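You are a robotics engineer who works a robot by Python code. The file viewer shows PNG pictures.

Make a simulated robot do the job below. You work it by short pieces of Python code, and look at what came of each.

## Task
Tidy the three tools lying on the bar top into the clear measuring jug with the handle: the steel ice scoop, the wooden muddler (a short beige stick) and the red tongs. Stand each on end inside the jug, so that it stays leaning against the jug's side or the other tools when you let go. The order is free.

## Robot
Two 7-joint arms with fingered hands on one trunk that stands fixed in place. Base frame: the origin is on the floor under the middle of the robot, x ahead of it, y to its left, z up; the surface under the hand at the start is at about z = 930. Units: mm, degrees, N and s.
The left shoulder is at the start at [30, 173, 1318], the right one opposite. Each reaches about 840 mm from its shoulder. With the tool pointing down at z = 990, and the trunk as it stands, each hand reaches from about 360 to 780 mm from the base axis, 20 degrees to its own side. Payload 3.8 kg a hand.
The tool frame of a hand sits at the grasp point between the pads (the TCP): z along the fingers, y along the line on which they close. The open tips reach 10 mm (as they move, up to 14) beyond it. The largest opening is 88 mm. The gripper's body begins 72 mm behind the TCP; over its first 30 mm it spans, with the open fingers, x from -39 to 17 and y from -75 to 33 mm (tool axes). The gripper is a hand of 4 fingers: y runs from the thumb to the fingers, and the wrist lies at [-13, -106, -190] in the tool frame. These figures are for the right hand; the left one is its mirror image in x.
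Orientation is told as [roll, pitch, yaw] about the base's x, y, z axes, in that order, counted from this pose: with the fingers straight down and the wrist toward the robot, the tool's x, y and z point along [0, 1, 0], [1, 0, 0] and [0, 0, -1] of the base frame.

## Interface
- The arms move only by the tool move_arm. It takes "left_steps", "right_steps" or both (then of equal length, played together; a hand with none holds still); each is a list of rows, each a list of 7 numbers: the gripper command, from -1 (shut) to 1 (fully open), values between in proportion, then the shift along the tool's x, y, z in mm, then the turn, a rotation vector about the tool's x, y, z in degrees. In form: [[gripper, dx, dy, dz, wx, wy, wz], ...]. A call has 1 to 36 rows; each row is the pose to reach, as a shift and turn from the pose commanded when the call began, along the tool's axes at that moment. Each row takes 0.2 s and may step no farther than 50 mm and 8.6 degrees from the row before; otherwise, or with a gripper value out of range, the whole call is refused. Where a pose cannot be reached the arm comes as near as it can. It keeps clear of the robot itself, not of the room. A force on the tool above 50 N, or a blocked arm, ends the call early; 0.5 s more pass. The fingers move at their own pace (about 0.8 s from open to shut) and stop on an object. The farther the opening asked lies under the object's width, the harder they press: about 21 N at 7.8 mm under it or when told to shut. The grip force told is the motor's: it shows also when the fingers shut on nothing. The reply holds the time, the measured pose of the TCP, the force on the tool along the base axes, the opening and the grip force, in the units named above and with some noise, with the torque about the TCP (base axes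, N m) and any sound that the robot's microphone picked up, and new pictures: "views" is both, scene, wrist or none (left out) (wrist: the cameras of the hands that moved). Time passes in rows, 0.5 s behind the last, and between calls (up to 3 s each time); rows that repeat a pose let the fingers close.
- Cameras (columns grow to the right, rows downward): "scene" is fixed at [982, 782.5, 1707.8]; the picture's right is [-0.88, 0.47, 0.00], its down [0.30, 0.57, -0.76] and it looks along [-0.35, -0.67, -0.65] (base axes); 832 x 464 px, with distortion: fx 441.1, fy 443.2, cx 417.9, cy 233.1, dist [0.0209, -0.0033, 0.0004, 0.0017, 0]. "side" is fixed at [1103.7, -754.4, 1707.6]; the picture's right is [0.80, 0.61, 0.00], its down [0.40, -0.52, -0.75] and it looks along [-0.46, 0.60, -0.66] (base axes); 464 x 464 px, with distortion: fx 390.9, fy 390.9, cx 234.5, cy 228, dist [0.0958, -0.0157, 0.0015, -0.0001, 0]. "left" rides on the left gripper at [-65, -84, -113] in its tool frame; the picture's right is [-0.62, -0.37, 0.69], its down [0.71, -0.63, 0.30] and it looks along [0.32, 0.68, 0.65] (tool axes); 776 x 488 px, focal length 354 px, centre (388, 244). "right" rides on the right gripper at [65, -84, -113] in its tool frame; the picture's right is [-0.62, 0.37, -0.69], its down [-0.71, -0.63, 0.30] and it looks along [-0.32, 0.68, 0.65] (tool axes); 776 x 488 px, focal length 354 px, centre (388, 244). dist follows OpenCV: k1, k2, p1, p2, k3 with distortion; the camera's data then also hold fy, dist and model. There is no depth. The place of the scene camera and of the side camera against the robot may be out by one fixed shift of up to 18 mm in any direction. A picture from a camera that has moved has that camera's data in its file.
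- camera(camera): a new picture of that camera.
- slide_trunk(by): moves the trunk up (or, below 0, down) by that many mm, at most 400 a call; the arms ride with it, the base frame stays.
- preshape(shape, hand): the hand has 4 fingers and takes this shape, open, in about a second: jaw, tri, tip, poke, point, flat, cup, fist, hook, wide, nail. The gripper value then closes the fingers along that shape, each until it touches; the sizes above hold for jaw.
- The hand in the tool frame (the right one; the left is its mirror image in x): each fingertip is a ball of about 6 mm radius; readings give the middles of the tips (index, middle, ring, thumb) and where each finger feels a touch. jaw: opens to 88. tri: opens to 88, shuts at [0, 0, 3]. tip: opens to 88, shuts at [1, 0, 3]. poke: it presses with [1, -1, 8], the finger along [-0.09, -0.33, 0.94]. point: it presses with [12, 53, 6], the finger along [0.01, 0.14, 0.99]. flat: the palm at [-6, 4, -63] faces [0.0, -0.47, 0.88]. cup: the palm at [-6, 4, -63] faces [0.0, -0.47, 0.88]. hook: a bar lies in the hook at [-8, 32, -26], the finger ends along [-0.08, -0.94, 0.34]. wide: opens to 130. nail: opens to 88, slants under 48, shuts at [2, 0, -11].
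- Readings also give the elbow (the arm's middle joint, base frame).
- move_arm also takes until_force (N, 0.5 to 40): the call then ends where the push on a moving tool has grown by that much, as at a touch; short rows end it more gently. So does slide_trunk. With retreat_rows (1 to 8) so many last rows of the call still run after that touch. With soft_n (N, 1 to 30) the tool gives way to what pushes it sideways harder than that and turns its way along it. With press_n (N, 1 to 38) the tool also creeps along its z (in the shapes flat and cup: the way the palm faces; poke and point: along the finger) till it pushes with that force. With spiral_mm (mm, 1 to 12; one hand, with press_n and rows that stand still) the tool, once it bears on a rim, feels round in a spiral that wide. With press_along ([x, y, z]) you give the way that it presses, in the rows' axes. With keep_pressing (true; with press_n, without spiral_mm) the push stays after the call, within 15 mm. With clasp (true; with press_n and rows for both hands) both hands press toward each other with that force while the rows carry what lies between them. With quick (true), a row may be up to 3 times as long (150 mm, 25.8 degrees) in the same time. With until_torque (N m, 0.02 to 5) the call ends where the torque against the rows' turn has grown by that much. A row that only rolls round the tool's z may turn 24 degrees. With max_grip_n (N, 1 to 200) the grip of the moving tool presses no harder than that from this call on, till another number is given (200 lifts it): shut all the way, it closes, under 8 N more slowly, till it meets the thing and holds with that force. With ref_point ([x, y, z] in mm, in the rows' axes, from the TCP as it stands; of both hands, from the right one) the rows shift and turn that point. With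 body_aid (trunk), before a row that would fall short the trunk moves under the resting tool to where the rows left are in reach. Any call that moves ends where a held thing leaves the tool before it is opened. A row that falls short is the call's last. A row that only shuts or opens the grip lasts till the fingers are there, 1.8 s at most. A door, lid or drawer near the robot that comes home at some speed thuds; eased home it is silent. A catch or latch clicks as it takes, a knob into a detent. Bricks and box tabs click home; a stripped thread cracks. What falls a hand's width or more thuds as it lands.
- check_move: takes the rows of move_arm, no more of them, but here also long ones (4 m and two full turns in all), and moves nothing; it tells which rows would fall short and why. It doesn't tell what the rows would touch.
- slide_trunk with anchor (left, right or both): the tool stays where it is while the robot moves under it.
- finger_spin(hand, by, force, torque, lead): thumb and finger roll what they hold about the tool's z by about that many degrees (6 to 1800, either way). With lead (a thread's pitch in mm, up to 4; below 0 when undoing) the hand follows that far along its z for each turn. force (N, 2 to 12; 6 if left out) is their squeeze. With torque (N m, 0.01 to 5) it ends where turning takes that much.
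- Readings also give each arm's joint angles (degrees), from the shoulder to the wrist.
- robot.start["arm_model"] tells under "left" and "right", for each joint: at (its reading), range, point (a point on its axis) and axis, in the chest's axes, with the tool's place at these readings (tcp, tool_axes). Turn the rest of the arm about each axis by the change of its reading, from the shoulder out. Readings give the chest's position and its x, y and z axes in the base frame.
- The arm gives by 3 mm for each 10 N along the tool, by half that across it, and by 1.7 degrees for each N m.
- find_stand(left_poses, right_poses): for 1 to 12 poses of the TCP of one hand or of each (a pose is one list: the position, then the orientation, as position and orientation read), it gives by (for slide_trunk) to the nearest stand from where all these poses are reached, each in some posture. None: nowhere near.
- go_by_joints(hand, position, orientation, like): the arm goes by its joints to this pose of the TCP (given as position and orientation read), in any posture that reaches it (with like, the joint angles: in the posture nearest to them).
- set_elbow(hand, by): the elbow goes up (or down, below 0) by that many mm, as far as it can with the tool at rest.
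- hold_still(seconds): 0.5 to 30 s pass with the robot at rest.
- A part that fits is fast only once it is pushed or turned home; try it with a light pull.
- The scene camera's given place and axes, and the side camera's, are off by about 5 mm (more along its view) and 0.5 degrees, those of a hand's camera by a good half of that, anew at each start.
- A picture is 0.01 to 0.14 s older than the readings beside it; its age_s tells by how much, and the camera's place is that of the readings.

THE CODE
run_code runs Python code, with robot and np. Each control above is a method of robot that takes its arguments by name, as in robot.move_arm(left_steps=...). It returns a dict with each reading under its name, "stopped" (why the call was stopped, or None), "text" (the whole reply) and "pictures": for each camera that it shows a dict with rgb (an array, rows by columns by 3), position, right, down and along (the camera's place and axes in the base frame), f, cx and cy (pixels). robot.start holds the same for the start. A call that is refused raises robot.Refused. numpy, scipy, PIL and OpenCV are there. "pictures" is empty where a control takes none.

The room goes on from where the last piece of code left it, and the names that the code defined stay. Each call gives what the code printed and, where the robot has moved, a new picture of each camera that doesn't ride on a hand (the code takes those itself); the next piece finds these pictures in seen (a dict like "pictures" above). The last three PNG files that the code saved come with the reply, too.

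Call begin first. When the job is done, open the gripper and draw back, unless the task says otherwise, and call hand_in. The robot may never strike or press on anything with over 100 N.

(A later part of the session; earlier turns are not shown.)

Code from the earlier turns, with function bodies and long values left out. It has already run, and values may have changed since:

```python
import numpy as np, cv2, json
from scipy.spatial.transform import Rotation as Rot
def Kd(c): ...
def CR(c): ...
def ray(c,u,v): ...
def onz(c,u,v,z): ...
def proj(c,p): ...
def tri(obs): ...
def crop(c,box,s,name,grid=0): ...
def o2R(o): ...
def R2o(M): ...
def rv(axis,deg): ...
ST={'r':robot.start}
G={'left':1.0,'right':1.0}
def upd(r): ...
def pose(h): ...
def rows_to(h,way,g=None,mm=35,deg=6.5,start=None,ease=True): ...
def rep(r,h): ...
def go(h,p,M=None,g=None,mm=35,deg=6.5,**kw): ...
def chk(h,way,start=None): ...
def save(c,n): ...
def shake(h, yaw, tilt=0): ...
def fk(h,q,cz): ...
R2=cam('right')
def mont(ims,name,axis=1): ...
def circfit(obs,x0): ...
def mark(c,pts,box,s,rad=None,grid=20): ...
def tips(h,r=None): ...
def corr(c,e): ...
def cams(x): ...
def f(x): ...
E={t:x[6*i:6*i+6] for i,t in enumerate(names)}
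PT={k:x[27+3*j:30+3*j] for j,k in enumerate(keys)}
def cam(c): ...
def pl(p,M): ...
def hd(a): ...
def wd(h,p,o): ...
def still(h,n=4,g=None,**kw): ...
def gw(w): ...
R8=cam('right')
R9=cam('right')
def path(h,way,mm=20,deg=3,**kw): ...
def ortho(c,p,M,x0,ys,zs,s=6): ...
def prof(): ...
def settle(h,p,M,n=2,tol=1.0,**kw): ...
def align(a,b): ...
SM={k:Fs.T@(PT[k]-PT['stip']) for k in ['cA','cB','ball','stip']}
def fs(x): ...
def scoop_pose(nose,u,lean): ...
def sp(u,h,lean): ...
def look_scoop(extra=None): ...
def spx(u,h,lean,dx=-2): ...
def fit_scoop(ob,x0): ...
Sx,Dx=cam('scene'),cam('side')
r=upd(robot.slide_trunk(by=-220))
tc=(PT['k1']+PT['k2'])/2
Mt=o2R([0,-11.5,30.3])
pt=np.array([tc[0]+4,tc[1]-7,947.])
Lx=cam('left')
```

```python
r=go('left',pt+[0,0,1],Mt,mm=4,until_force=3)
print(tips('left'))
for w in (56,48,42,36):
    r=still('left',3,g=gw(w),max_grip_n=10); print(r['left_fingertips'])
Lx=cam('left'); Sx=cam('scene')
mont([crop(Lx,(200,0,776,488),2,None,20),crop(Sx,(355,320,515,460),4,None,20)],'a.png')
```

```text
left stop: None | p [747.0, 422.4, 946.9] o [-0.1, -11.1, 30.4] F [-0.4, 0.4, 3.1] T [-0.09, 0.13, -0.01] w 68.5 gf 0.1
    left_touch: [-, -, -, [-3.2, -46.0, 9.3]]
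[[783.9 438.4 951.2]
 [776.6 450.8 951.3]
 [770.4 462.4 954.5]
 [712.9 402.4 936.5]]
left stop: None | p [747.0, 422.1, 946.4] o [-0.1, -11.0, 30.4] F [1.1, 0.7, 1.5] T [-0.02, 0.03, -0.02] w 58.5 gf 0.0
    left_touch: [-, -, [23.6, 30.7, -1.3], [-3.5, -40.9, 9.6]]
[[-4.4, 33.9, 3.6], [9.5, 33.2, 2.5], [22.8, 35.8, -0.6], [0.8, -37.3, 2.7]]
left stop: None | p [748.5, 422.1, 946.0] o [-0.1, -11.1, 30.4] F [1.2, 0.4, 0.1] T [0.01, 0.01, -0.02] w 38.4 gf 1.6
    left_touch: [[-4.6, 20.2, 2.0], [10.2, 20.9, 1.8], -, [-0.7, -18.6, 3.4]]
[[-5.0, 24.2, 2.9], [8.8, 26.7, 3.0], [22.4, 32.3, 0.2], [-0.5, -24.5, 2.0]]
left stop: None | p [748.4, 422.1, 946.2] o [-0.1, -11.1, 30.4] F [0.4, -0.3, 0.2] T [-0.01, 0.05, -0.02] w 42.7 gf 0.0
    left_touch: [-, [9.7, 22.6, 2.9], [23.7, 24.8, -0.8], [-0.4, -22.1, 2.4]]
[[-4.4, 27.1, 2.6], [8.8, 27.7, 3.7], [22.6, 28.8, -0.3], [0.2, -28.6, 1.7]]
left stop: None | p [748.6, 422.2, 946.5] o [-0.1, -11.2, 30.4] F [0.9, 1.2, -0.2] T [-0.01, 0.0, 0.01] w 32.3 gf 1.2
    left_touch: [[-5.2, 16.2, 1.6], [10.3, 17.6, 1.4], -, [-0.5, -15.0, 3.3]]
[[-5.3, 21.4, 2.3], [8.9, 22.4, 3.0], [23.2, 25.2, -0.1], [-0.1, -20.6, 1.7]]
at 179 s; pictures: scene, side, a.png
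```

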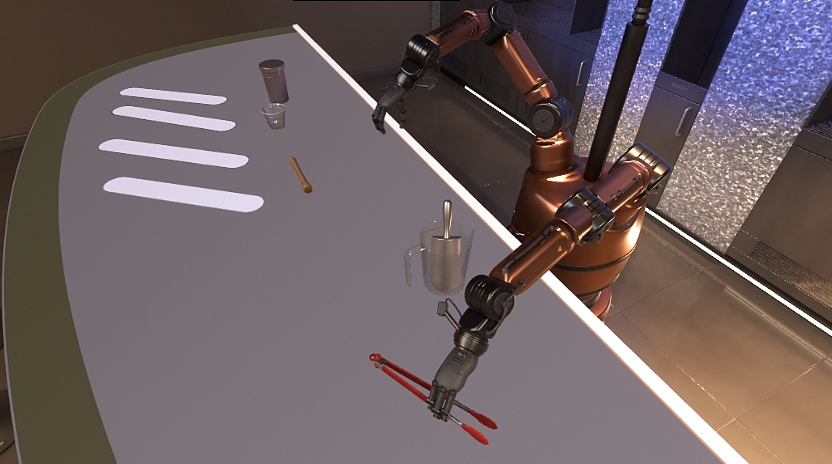

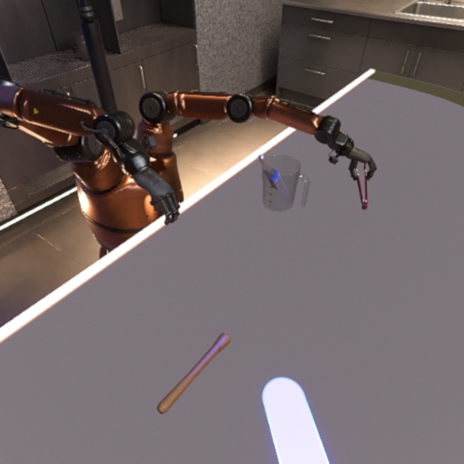

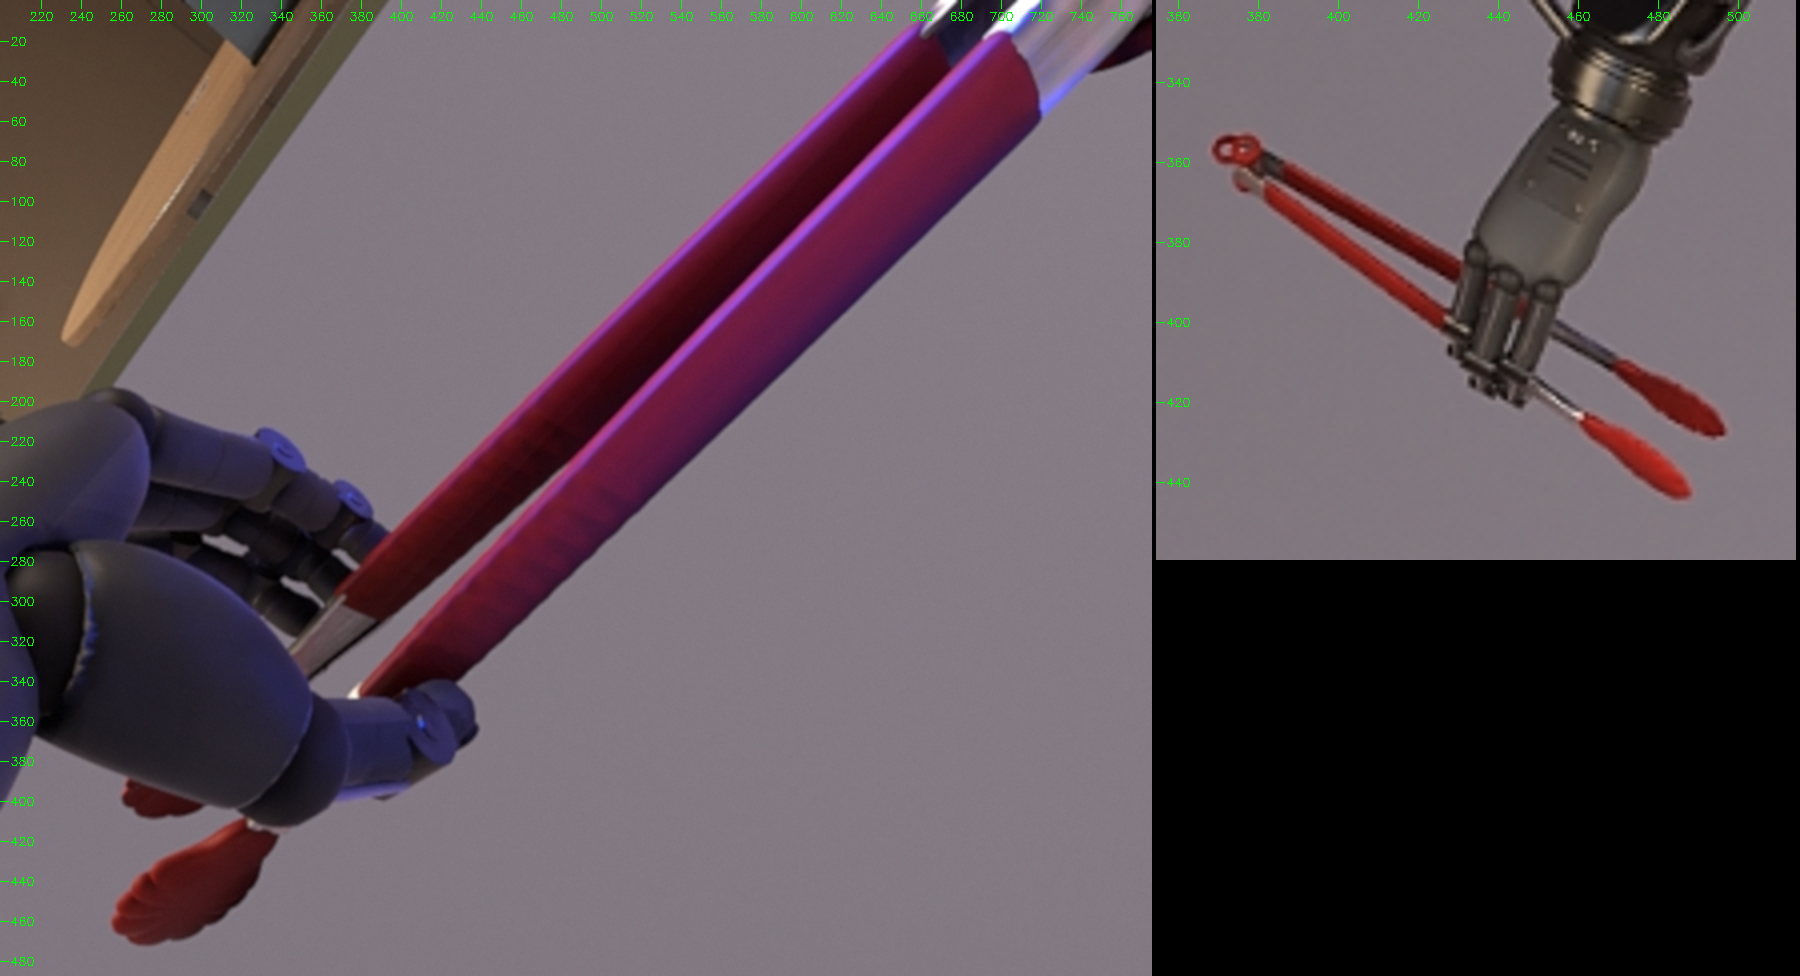

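```python
r=still('left',4,g=-1,max_grip_n=10); print(r['left_fingertips'])
p,M=pose('left')
r=go('left',p+[0,0,4],M,mm=2)
r=still('left',5); print(r['left_mean force'])
Lx=cam('left')
r=go('left',[560,530,p[2]+4],M,mm=12)
r=still('left',5); print(r['left_mean force'])
Ly=cam('left');Sx=cam('scene')
mont([crop(Lx,(200,0,776,488),1,None,40),crop(Ly,(200,0,776,488),1,None,40)],'a.png')
```

```text
left stop: None | p [748.4, 422.2, 946.1] o [-0.1, -11.1, 30.4] F [-0.5, -0.1, -0.5] T [0.0, 0.01, 0.03] w 17.3 gf 10.3
    left_touch: [[-4.5, 7.8, 1.7], [10.1, 8.0, 1.8], -, [-1.1, -4.6, 1.9]]
[[-4.4, 12.1, 1.7], [9.1, 13.2, 3.0], [23.3, 19.5, 0.0], [-0.3, -9.9, 0.6]]
left stop: None | p [748.5, 423.9, 950.2] o [-0.1, -11.1, 30.4] F [0.4, -0.5, -0.9] T [0.03, -0.02, 0.02] w 14.7 gf 7.0
    left_touch: [[-4.9, 6.3, 2.1], [10.0, 7.2, 1.5], -, [0.1, -5.8, 2.5]]
left stop: None | p [748.4, 424.0, 950.2] o [-0.1, -11.1, 30.4] F [0.5, 0.0, -1.6] T [0.03, 0.0, -0.01] w 14.7 gf 6.9
    left_touch: [[-5.4, 7.3, 1.7], [10.3, 7.2, 2.2], -, [-0.2, -5.7, 2.4]]
[-0.05, -0.01, -1.16]
left stop: None | p [560.1, 527.3, 951.5] o [-0.1, -11.2, 30.4] F [-0.3, 0.1, -0.7] T [0.04, 0.03, 0.02] w 12.8 gf 10.1
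    left_touch: [[-5.3, 6.3, 1.8], [9.6, 5.8, 2.8], -, [-0.2, -5.1, 1.7]]
left stop: None | p [560.3, 527.1, 951.3] o [-0.1, -11.1, 30.4] F [-0.5, -0.3, -0.5] T [0.01, -0.03, 0.01] w 12.1 gf 9.7
    left_touch: [[-5.2, 5.0, 1.5], [10.3, 5.6, 1.6], -, [-0.2, -5.0, 2.4]]
[0.06, 0.13, -1.39]
at 187 s; pictures: scene, side, a.png
```

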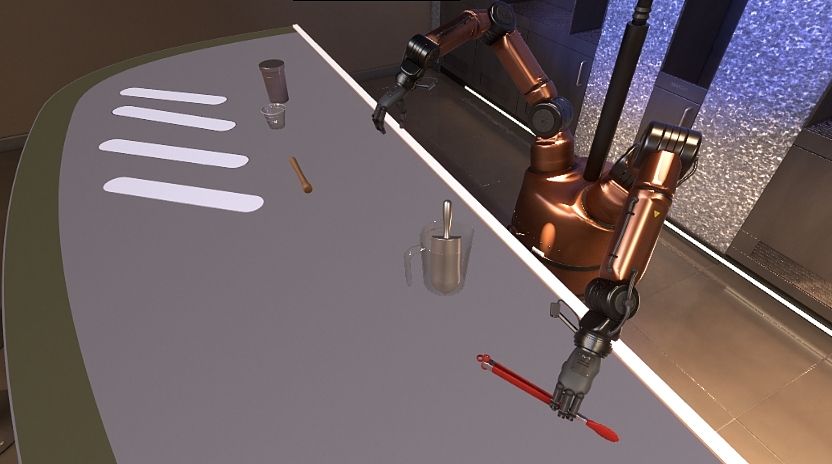

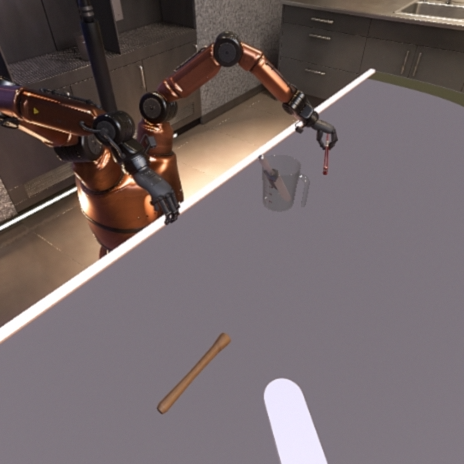

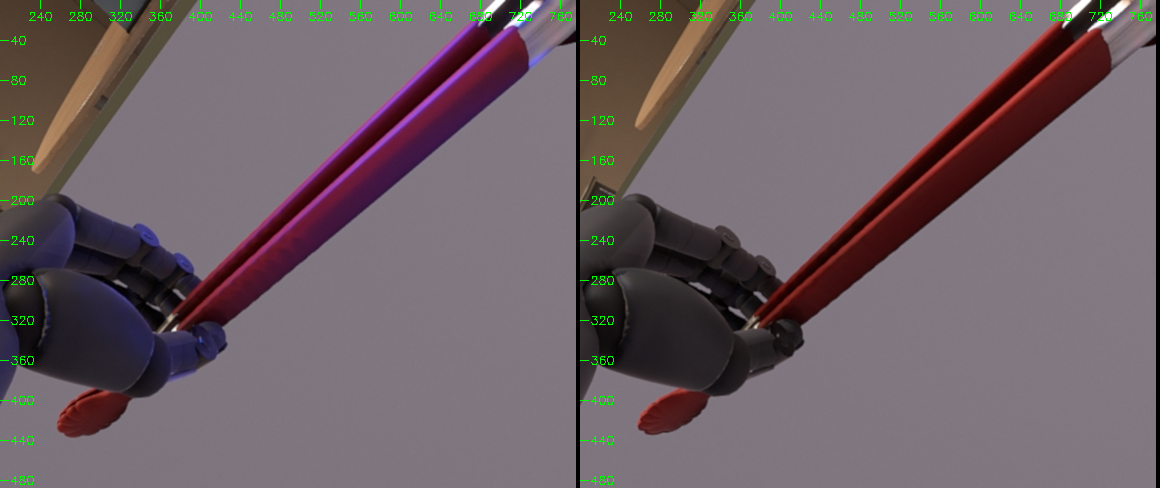

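```python
p,M=pose('left')
go('left',[p[0],p[1],950.5],[0,0,30.3],deg=3)
r=go('left',[p[0],p[1],945],[0,0,30.3],mm=1,until_force=1.5)
r=still('left',5); print(r['left_mean force'])
for w in (16,26,36,46,58,66):
    G['left']=gw(w); r=upd(robot.move_arm(left_steps=[[G['left'],0,0,0,0,0,0]]*2))
rep(r,'left')
p,M=pose('left')
go('left',p+[0,0,70],M,mm=10,max_grip_n=200)
Lx=cam('left')
go('left',[500,480,1130],[0,0,0])
Ly=cam('left');Sx=cam('scene');Dx=cam('side')
mont([Lx['rgb'],Ly['rgb']],'a.png')
```

```text
left stop: None | p [560.5, 527.9, 949.1] o [0.0, -0.4, 30.3] F [-0.8, -0.3, -1.0] T [0.0, 0.01, 0.0] w 12.4 gf 10.0
    left_touch: [[-4.5, 5.8, 2.0], [9.4, 5.7, 2.8], [22.6, 6.5, -0.3], [0.5, -4.9, 1.9]]
left stop: stopped in row 4 (left hand): the force on the tool changed by as much as was asked; the commanded pose now lies on the row's line, as far along as the tool got | p [559.3, 526.2, 949.1] o [0.1, 0.3, 30.4] F [-0.6, -0.2, -0.9] T [0.0, -0.04, -0.02] w 11.6 gf 10.2
    left_touch: [[-4.7, 4.3, 2.3], [9.1, 6.4, 2.0], [23.2, 5.8, -0.8], [0.2, -4.9, 2.1]]
left stop: None | p [559.5, 527.4, 949.0] o [0.1, 0.2, 30.4] F [0.4, 0.1, -0.2] T [0.01, 0.01, -0.04] w 10.8 gf 10.0
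    left_touch: [[-4.7, 4.9, 1.6], [8.9, 5.2, 3.2], [23.0, 5.9, -1.4], [0.1, -6.2, 2.8]]
[-0.28, -0.15, -0.24]
left stop: None | p [559.6, 527.5, 948.7] o [0.1, 0.2, 30.4] F [0.4, 0.3, -0.6] T [0.01, 0.01, 0.02] w 64.7 gf 0.0
left stop: None | p [559.3, 526.8, 1017.0] o [0.1, 0.2, 30.4] F [-1.0, 0.3, 0.8] T [-0.02, 0.02, 0.01] w 64.8 gf 0.0
left stop: None | p [499.4, 479.7, 1129.6] o [0.2, -0.1, -0.4] F [0.1, -0.7, -0.9] T [-0.01, -0.01, 0.0] w 64.8 gf 0.2
at 201 s; pictures: scene, side, a.png
```

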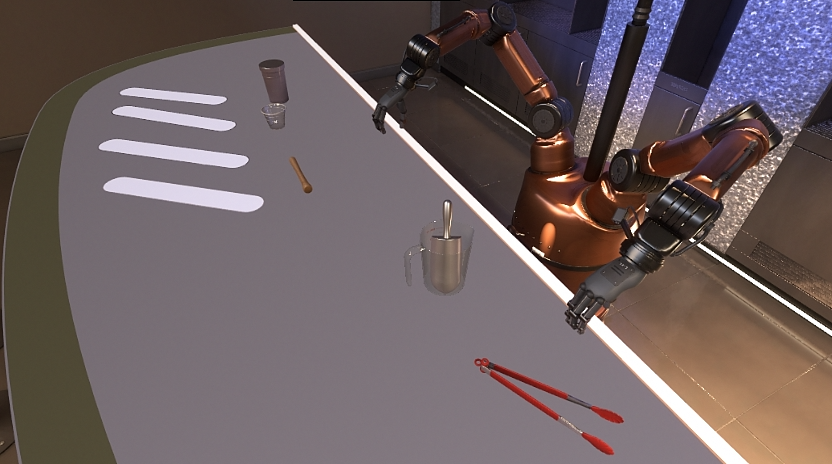

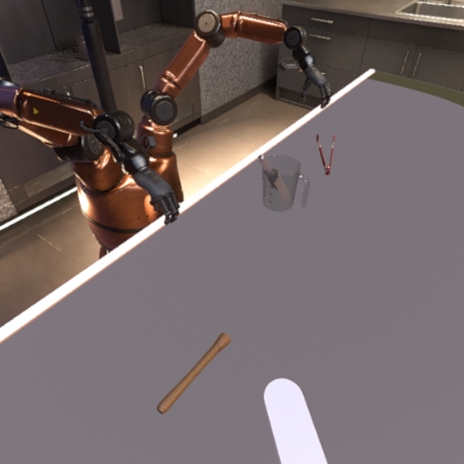

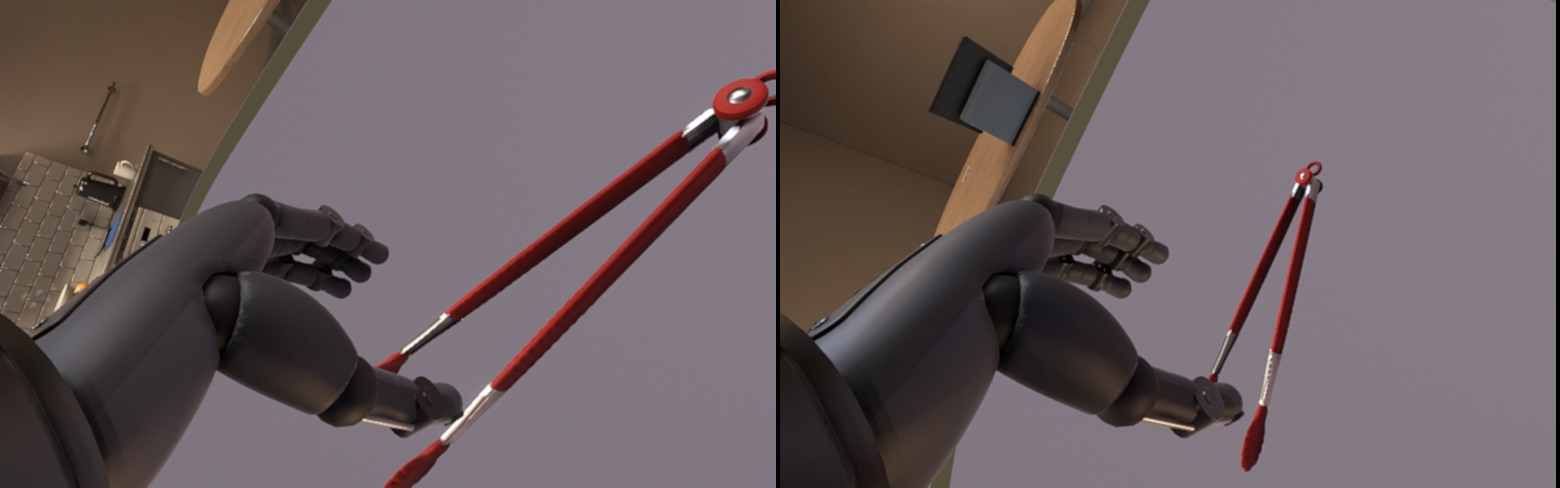

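```python
TL=(Lx,Ly,Sx,Dx)
Mm=o2R([-6,-23,-0.7])
pm=np.array([772.5,-398,948.])
print(wd('right',pm,Mm))
go('right',[640,-380,1060],[0,-10,0],g=gw(44))
Ra=cam('right')
go('right',pm+[-15,0,35],Mm,mm=20)
Rx=cam('right')
print(ST['r']['right_elbow'],ST['r']['right_joint angles'])
axp=[PT['mh']+(PT['mt']-PT['mh'])*t for t in (0,.1,.2,.3,.4,.6,.8,1)]
mont([mark(Ra,axp,(150,100,600,488),2),mark(Rx,axp,(150,100,600,488),2)],'a.png')
```

```text
(610.0, 1082)
right stop: None | p [640.1, -381.2, 1059.4] o [0.2, -9.9, -0.1] F [-0.4, -1.0, -0.6] T [-0.02, 0.02, 0.0] w 44.1 gf 0.1
right stop: None | p [756.5, -394.6, 980.9] o [-6.2, -22.8, -0.3] F [0.2, -0.1, -0.1] T [0.01, 0.0, -0.03] w 44.1 gf 0.2
[284.3, -364.2, 1143.2] [38.4, 67.1, 55.1, 48.4, -88.7, 24.0, 15.1]
at 205 s; pictures: scene, side, a.png
```

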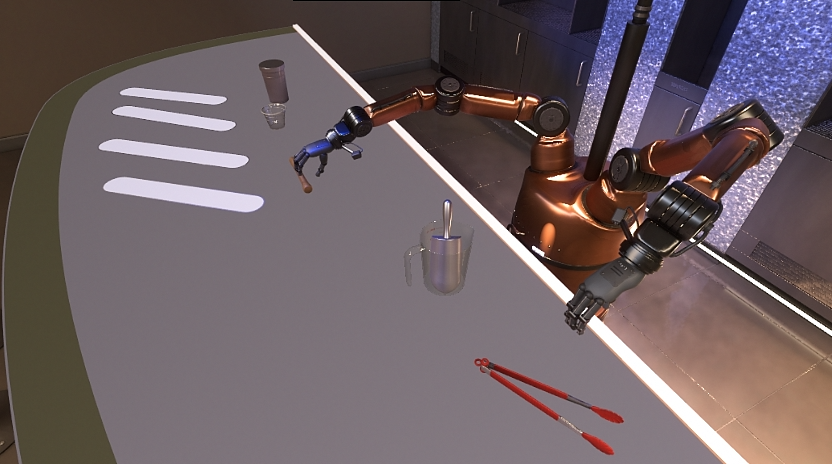

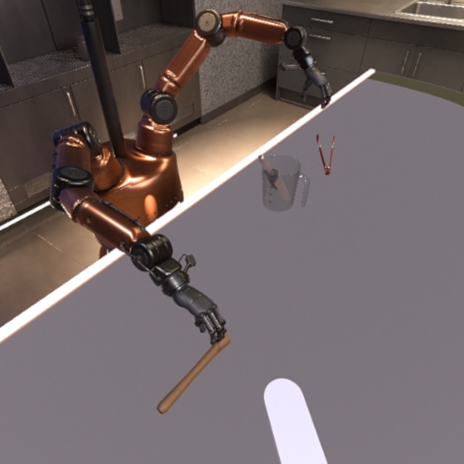

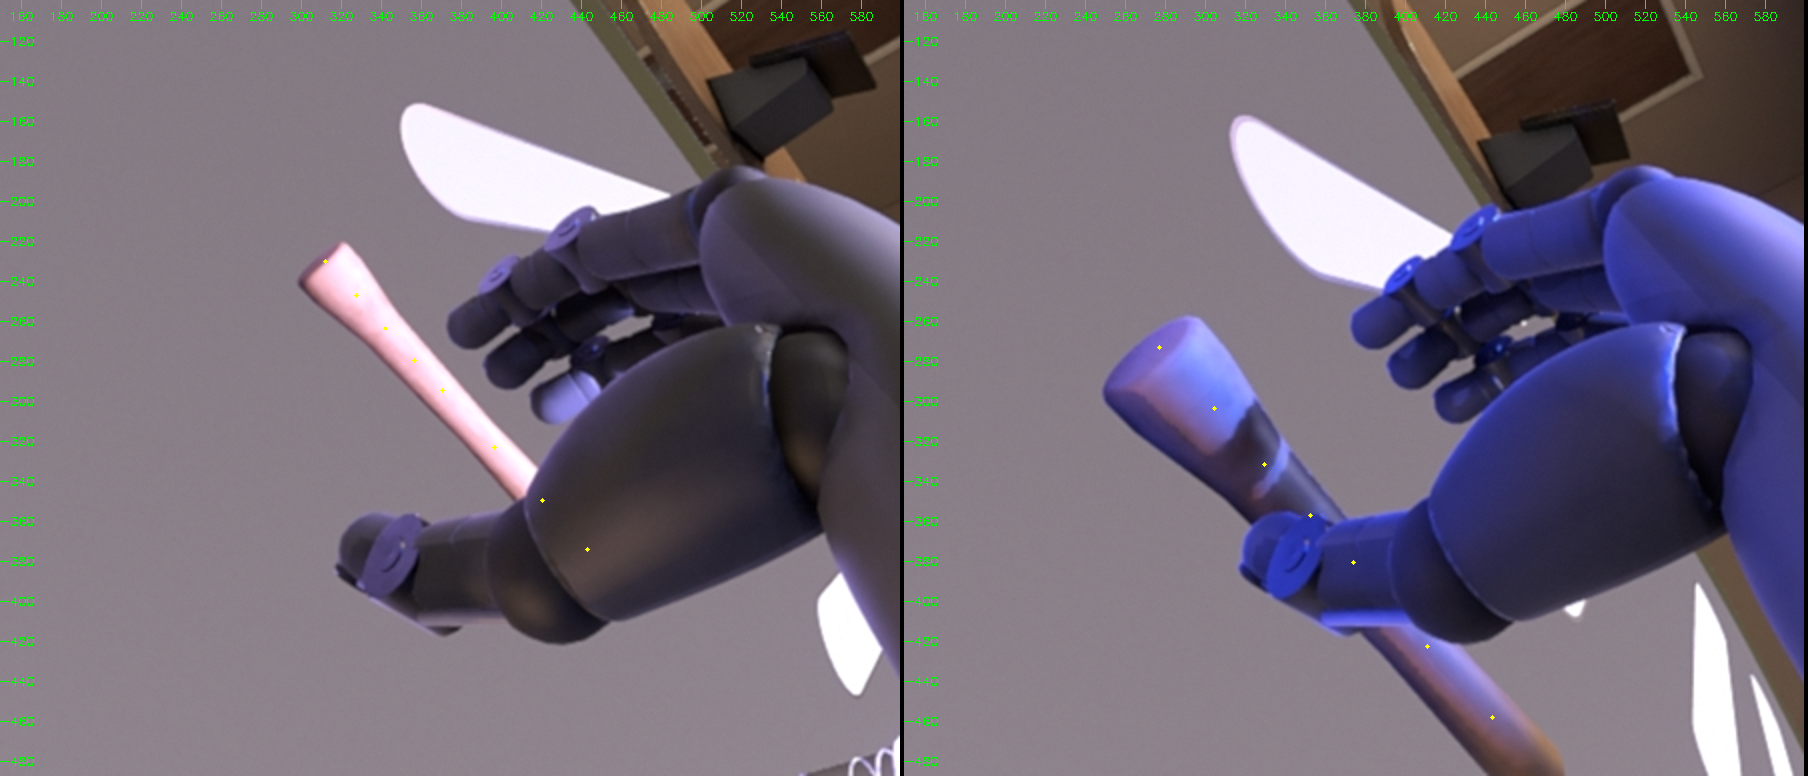

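```python
pm=np.array([772,-400,949.])
go('right',pm+[0,0,25],Mm,g=gw(38),mm=10)
r=go('right',pm,Mm,mm=3,until_force=2.5)
print(tips('right'))
still('right',2,g=gw(27),max_grip_n=5)
p,M=pose('right')
r=go('right',p+[0,0,-2.5],Mm,mm=1,until_force=1.5)
r=still('right',4,g=gw(10),max_grip_n=5); print(tips('right'))
Rx=cam('right')
p,M=pose('right')
if r['right_grip_width']>13:
    r=go('right',p+[-40,10,2],M,mm=6)
Ry=cam('right')
mont([crop(Rx,(250,180,600,488),2),crop(Ry,(250,180,600,488),2)],'a.png')
```

```text
right stop: None | p [771.8, -402.9, 976.6] o [-5.8, -23.1, -1.0] F [0.1, 0.2, -0.7] T [0.0, 0.02, 0.01] w 37.3 gf 0.0
right stop: stopped in row 10 (right hand): the force on the tool changed by as much as was asked; the commanded pose now lies on the row's line, as far along as the tool got | p [772.4, -401.0, 950.7] o [-6.1, -23.1, -0.9] F [-0.1, -0.4, 2.6] T [0.0, 0.02, -0.04] w 38.0 gf 0.0
    right_touch: [-, -, -, [3.3, -27.7, 10.1]]
[[ 796.6 -396.5  956.9]
 [ 795.8 -410.9  958.1]
 [ 793.4 -424.3  963.1]
 [ 750.3 -400.7  938.1]]
right stop: None | p [772.7, -400.4, 948.8] o [-6.1, -23.1, -1.0] F [0.2, -0.6, -0.7] T [-0.04, 0.0, 0.01] w 25.1 gf 0.0
right stop: stopped in row 3 (right hand): the force on the tool changed by as much as was asked; the commanded pose now lies on the row's line, as far along as the tool got | p [772.2, -399.7, 949.4] o [-6.1, -23.0, -0.4] F [-0.2, 0.0, 0.4] T [0.03, 0.02, 0.02] w 25.9 gf 0.0
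right stop: None | p [772.4, -399.8, 949.3] o [-6.1, -23.0, -0.4] F [-0.7, 0.4, -0.3] T [0.0, 0.01, 0.05] w 17.4 gf 4.6
    right_touch: [[5.8, 9.8, 2.9], -, [-23.0, 6.5, 2.9], [1.7, -11.8, 2.9]]
[[ 787.2 -395.2  950.2]
 [ 784.7 -409.4  951.9]
 [ 781.  -423.6  955.7]
 [ 757.7 -400.2  939.5]]
right stop: None | p [732.9, -389.4, 951.5] o [-6.1, -23.0, -0.4] F [0.4, -0.5, -0.3] T [0.04, -0.01, 0.04] w 17.4 gf 5.2
    right_touch: [[6.0, 10.0, 3.1], -, [-23.3, 5.6, 3.2], [0.5, -12.2, 2.9]]
Traceback (most recent call last):
  File "code48", line 15, in <module>
    mont([crop(Rx,(250,180,600,488),2),crop(Ry,(250,180,600,488),2)],'a.png')
          ~~~~^^^^^^^^^^^^^^^^^^^^^^^^
TypeError: crop() missing 1 required positional argument: 'name'
at 214 s; pictures: scene, side
```

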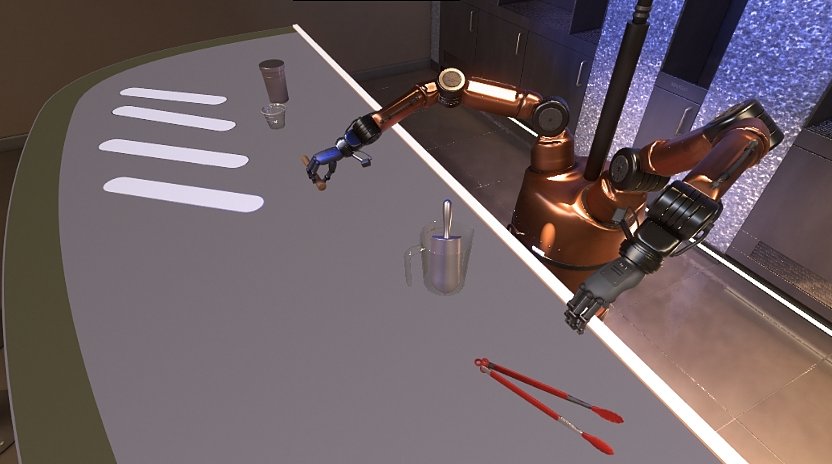

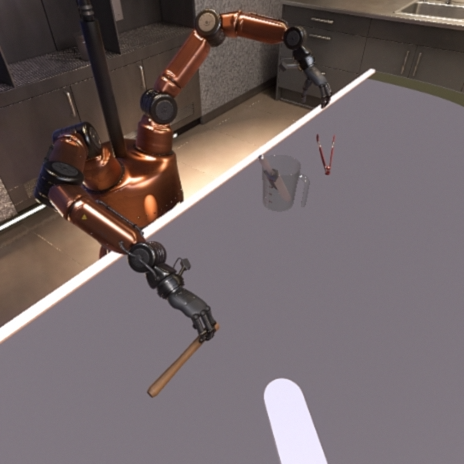

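```python
print(ST['r']['right_elbow'])
p,M=pose('right')
r=go('right',[650,-310,951],M,mm=12); print(r['right_elbow'])
if not r['stopped']: r=go('right',[560,-200,951],M,mm=12); print(r['right_elbow'])
r=go('right',[560,-200,949.3],M,mm=1)
r=still('right',3,g=gw(24)); r=still('right',2,g=gw(30))
p,M=pose('right')
go('right',p+[-8,0,18],M,mm=5)
go('right',[520,-180,1060],[0,0,0],g=gw(46),max_grip_n=200)
Ra=cam('right'); save(Ra,'a.png'); print(ST['r']['right_elbow'])
```

```text
[269.5, -384.3, 1158.6]
right stop: None | p [650.5, -313.4, 951.9] o [-6.1, -23.0, -0.4] F [0.2, 0.0, -0.2] T [-0.01, 0.0, 0.02] w 17.7 gf 5.3
    right_touch: [[5.4, 10.4, 3.1], [-8.9, 8.1, 3.7], [-22.2, 6.7, 2.5], [1.2, -12.8, 2.1]]
[220.4, -425.2, 1174.1]
right stop: None | p [560.3, -196.0, 950.2] o [-6.1, -23.1, -0.4] F [0.9, 0.1, 0.0] T [0.0, -0.02, -0.01] w 17.7 gf 5.3
    right_touch: [[6.0, 10.2, 3.0], [-8.8, 7.2, 4.2], [-22.3, 6.6, 2.7], [0.3, -11.7, 2.7]]
[224.5, -421.5, 1178.5]
right stop: None | p [557.4, -201.3, 948.9] o [-6.0, -23.0, -0.3] F [-0.4, -0.4, -0.8] T [0.04, 0.0, -0.01] w 16.9 gf 5.1
    right_touch: [[4.5, 10.0, 4.0], [-8.6, 8.1, 4.2], -, [0.6, -12.2, 2.3]]
right stop: None | p [557.5, -201.2, 949.1] o [-6.0, -23.0, -0.3] F [0.4, 0.3, 0.1] T [0.01, -0.01, 0.0] w 24.1 gf 0.1
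right stop: None | p [557.5, -201.2, 949.1] o [-6.0, -23.0, -0.3] F [-0.6, 0.2, -0.1] T [0.06, 0.0, 0.0] w 29.2 gf 0.1
right stop: None | p [551.4, -201.0, 965.9] o [-6.0, -23.0, -0.3] F [-1.3, 0.5, -1.2] T [0.06, 0.03, 0.02] w 29.3 gf 0.2
right stop: None | p [517.9, -179.8, 1058.6] o [-0.2, -0.2, 0.0] F [0.2, 0.8, -0.1] T [0.02, 0.02, 0.01] w 45.0 gf 0.1
[187.8, -388.5, 1282.3]
at 226 s; pictures: scene, side, a.png
```

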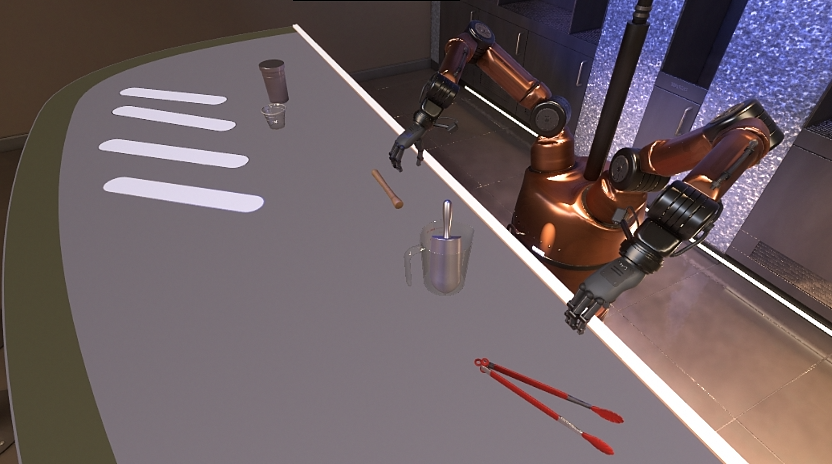

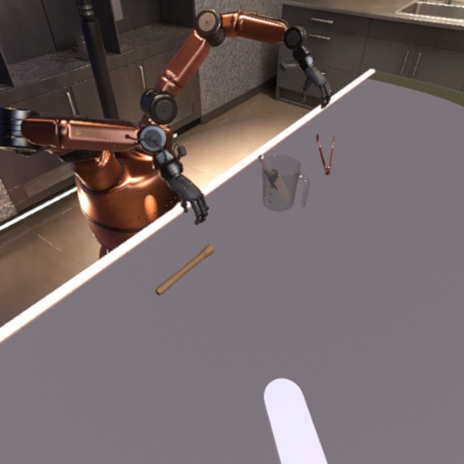

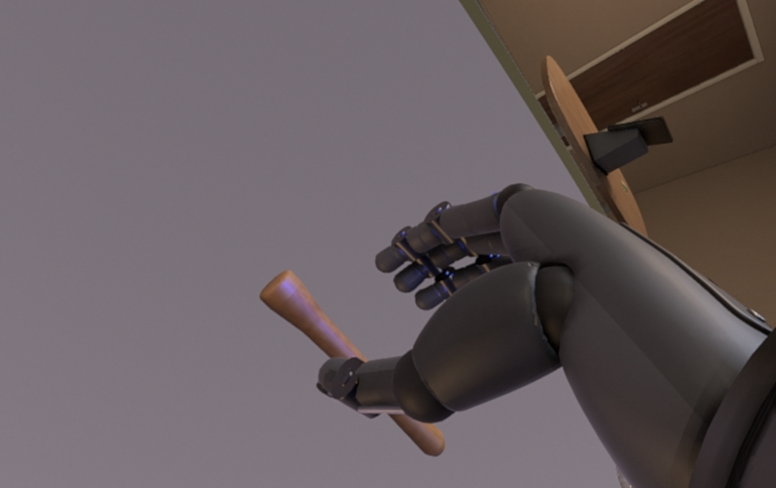

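```python
r=upd(robot.slide_trunk(by=200)); print(r['chest position'])
go('left',[490,330,1200],[0,0,-50],g=1)
go('right',[560,20,1200],[0,0,60]); Rx=cam('right')
Lx,Sx,Dx=cam('left'),cam('scene'),cam('side')
mont([crop(Lx,(300,0,600,300),3,None,20),crop(Rx,(130,60,430,360),3,None,20)],'a.png')
mont([crop(Sx,(395,180,485,300),8,None,10),crop(Dx,(235,125,315,215),10,None,10)],'b.png')
```

```text
[0.6, 0.4, 1298.2]
left stop: None | p [490.5, 329.7, 1200.9] o [0.3, 0.0, -50.1] F [0.8, 0.7, -0.2] T [-0.03, 0.0, 0.0] w 87.9 gf 0.0
right stop: None | p [562.0, 19.5, 1202.0] o [0.3, 0.2, 59.8] F [0.5, 0.6, 0.6] T [0.01, 0.01, 0.02] w 45.0 gf 0.1
at 234 s; pictures: scene, side, a.png, b.png
```

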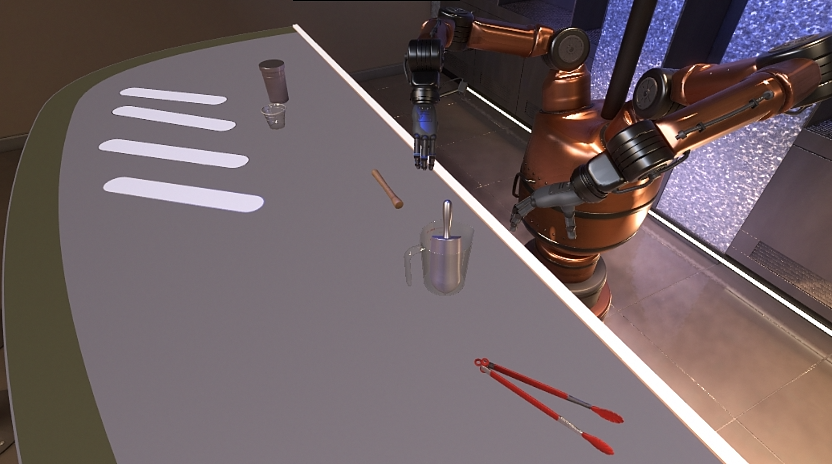

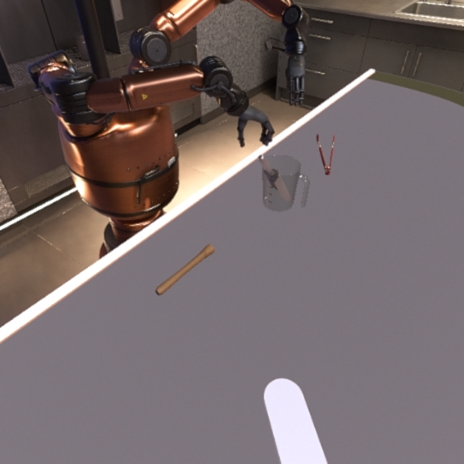

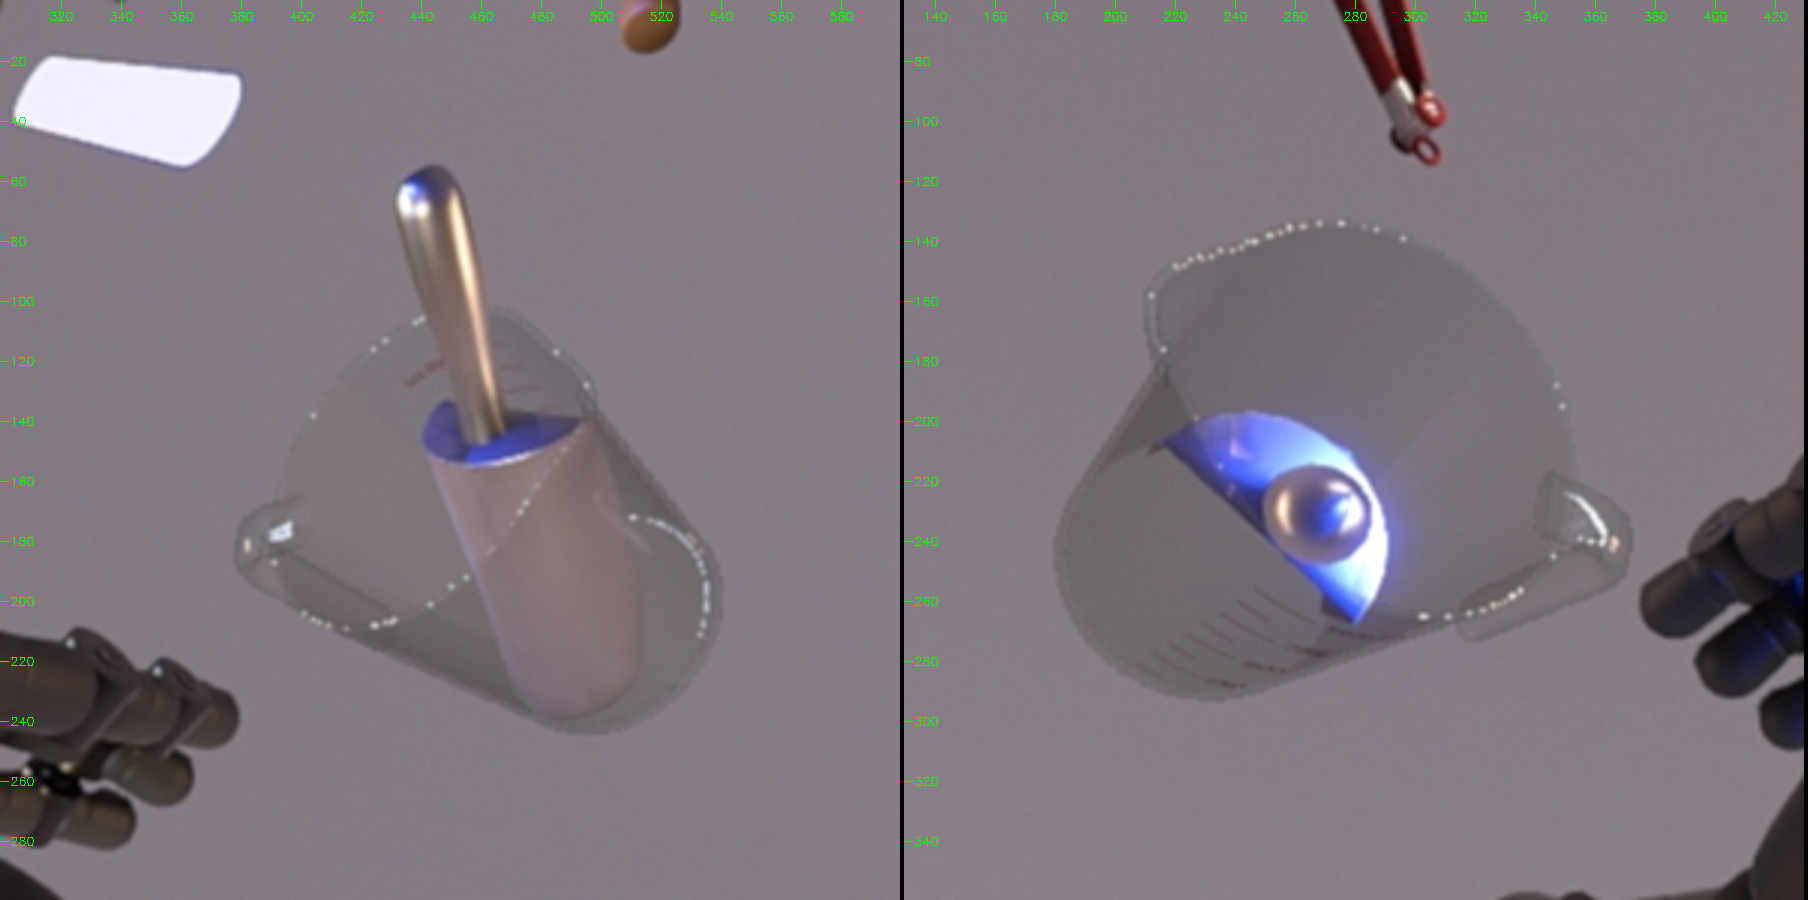

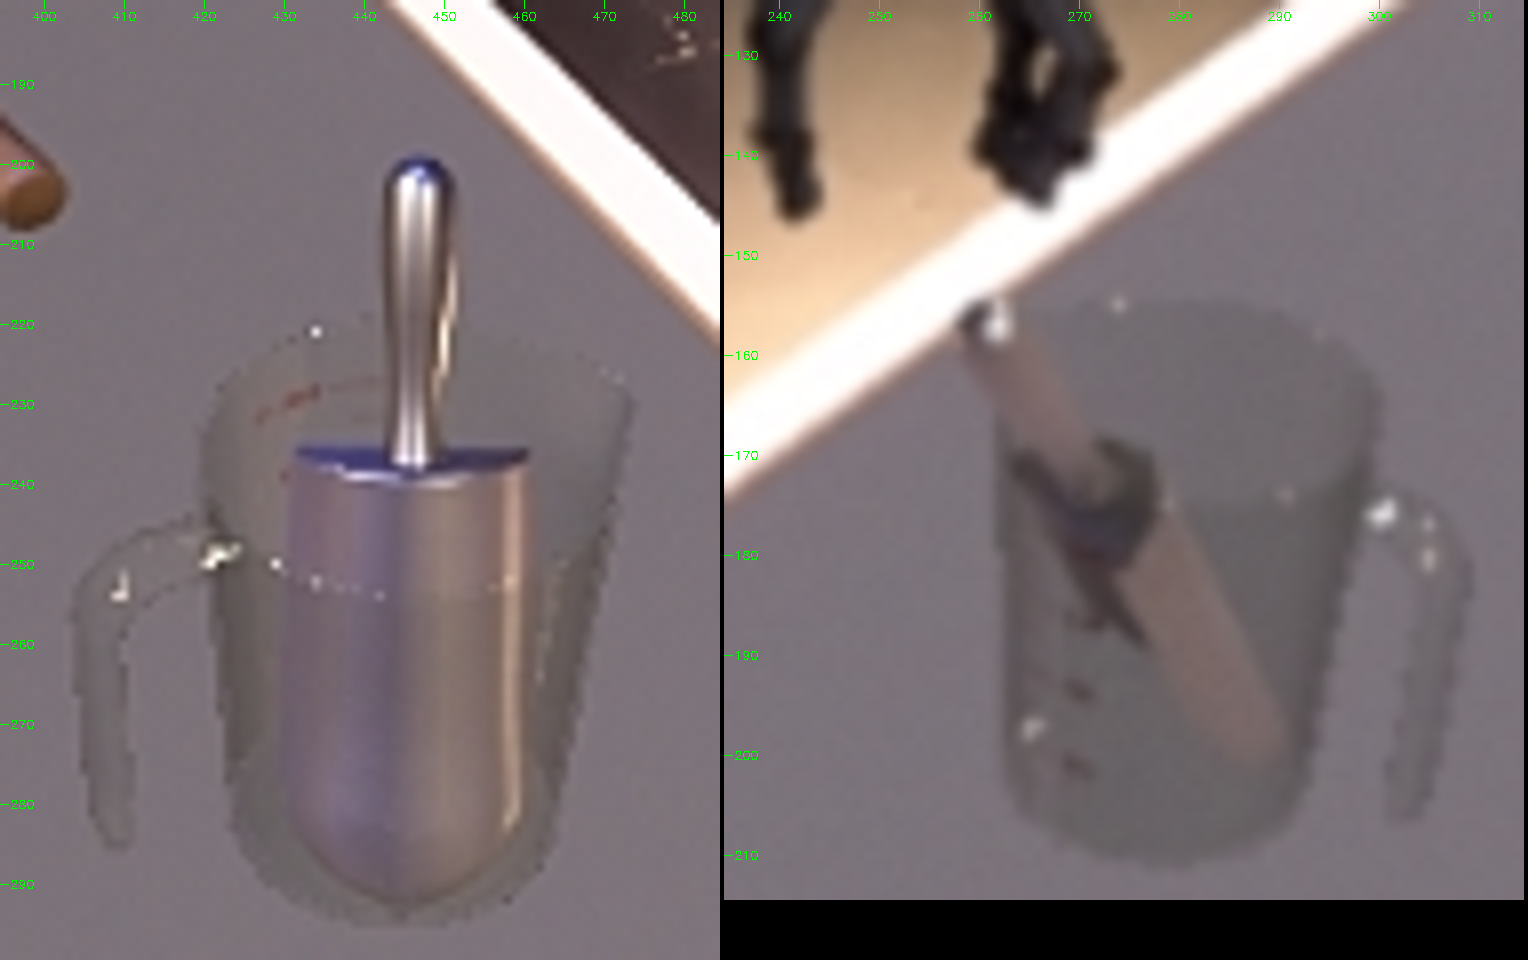

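```python
ob=[(Lx,'cB',494.5,139.5,1),(Lx,'cA',448.5,133.5,1),(Lx,'ball',443,66.5,1.5),(Rx,'cB',216.5,206.5,1.5),(Rx,'cA',280.5,267,1.5),(Rx,'ball',267,231,1.5),(Sx,'cB',460.5,236,.7),(Sx,'cA',431.5,235.7,.7),(Sx,'ball',447,203.5,.8),(Dx,'cB',263.3,170.5,.7),(Dx,'cA',274,181.3,.7),(Dx,'ball',260.5,157,.7),(Sx,'stip',445,292,1.5)]
ns,Rs=fit_scoop(ob,list([600,180,935])+list(Rot.from_matrix(rv([0,0,1],65)@rv([0,1,0],-25)).as_rotvec()))
print(tri([(Lx,443,66.5),(Rx,267,231),(Sx,447,203.5),(Dx,260.5,157)]))
r=upd(robot.preshape(shape='tri',hand='right')); print(r['right_fingertips']); G['right']=1
r=still('right',2,g=gw(18)); print(r['right_fingertips'])
r=still('right',2,g=gw(42)); print(r['right_fingertips'])
```

```text
res [ 1.   0.5 -1.  -0.3  0.1 -0.3 -0.  -0.2 -0.5 -0.3  0.5 -0.3  0.1 -0.1 -0.7 -0.4  0.2 -0.9  0.7 -0.2 -0.2  1.1 -0.   1.   0.5  0.4]
nose rel [17.1 41.   4.1] axis lean deg [-12.4 -23.3] convex heading 60.30637251384422
{'cA': array([  8.8, -50.9, 107.8]), 'cB': array([-51.7, -16.7, 108.3]), 'ball': array([-37.3, -60.5, 180.7]), 'stip': array([17.1, 41. ,  4.1])}
(array([ 549.2,   86.1, 1115.7]), array([0.1, 1. , 1.4, 1.8]))
[[6.8, 50.0, 2.2], [-7.7, 49.4, 2.4], [-20.5, -6.4, -41.9], [-0.5, -50.0, 0.7]]
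right stop: None | p [562.0, 19.5, 1202.0] o [0.3, 0.2, 59.7] F [0.4, 0.8, 0.7] T [-0.03, -0.03, 0.0] w 19.3 gf 0.0
[[7.1, 14.0, 3.7], [-7.2, 15.0, 2.9], [-21.1, -6.2, -46.3], [0.3, -14.6, 2.5]]
right stop: None | p [562.0, 19.5, 1202.0] o [0.3, 0.2, 59.7] F [0.0, 0.4, -0.4] T [0.01, 0.01, 0.0] w 41.2 gf 0.1
[[6.5, 26.9, 3.5], [-6.9, 26.8, 3.0], [-21.1, -6.2, -46.3], [-0.3, -28.1, 2.3]]
at 238 s; pictures: scene, side
```

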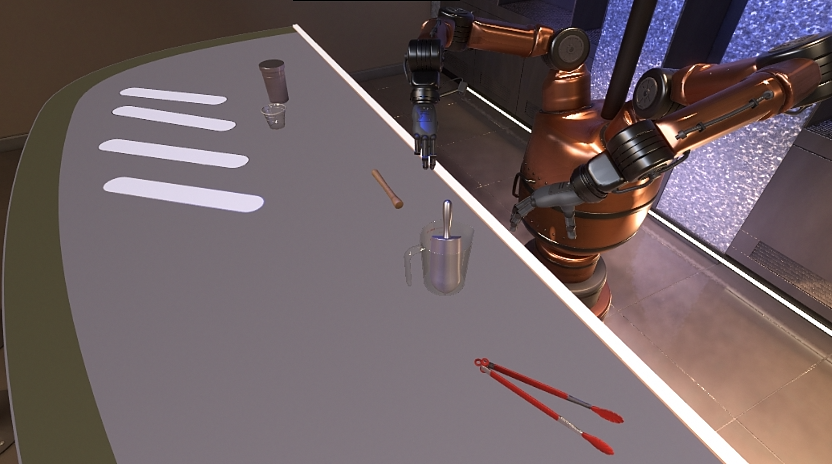

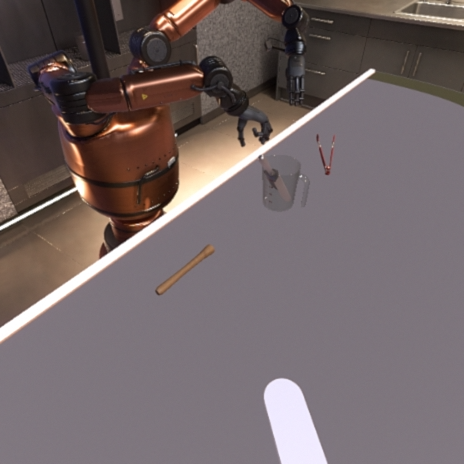

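```python
ballw=ns+Rs@SM['ball']; rootw=ns+Rs@np.array([-14.5,-2,131])
hz=(rootw-ballw)/np.linalg.norm(rootw-ballw)
hy=Rs[:,0]-hz*(Rs[:,0]@hz); hy/=np.linalg.norm(hy)
Mh=np.array([np.cross(hy,hz),hy,hz]).T; print(R2o(Mh),hz)
ph=ballw+hz*16
go('right',ph-hz*70,Mh,g=gw(38),mm=15,deg=4)
go('right',ph-hz*38,Mh,mm=8)
settle('right',ph-hz*38,Mh,n=1,tol=1.5)
Rx,Lx=cam('right'),cam('left')
p,M=pose('right'); print('ball in tool',M.T@(ballw-p))
mont([mark(Rx,[ballw,rootw,ph],(200,180,560,488),2),mark(Lx,[ballw,rootw,p],(300,0,600,300),2)],'a.png')
print(ST['r']['right_elbow'],ST['r']['right_joint angles'])
```

```text
[ -0.1 -33.1  60.3] [ 0.3  0.5 -0.8]
right stop: None | p [536.4, 60.4, 1160.8] o [-0.2, -33.4, 60.5] F [-0.5, 0.2, 0.8] T [0.02, 0.0, 0.01] w 38.0 gf 0.0
right stop: None | p [542.0, 76.7, 1133.3] o [-0.2, -33.3, 60.6] F [0.1, 0.5, 0.0] T [-0.01, -0.01, 0.01] w 38.0 gf 0.2
right stop: None | p [542.4, 75.7, 1133.6] o [-0.2, -32.8, 60.0] F [-0.4, 0.6, 0.2] T [0.0, 0.0, 0.03] w 38.0 gf 0.0
ball in tool [-1.   0.3 21.5]
[295.8, -353.5, 1242.3] [40.8, 86.4, 72.5, 104.1, -111.5, 20.8, 12.3]
at 242 s; pictures: scene, side, a.png
```

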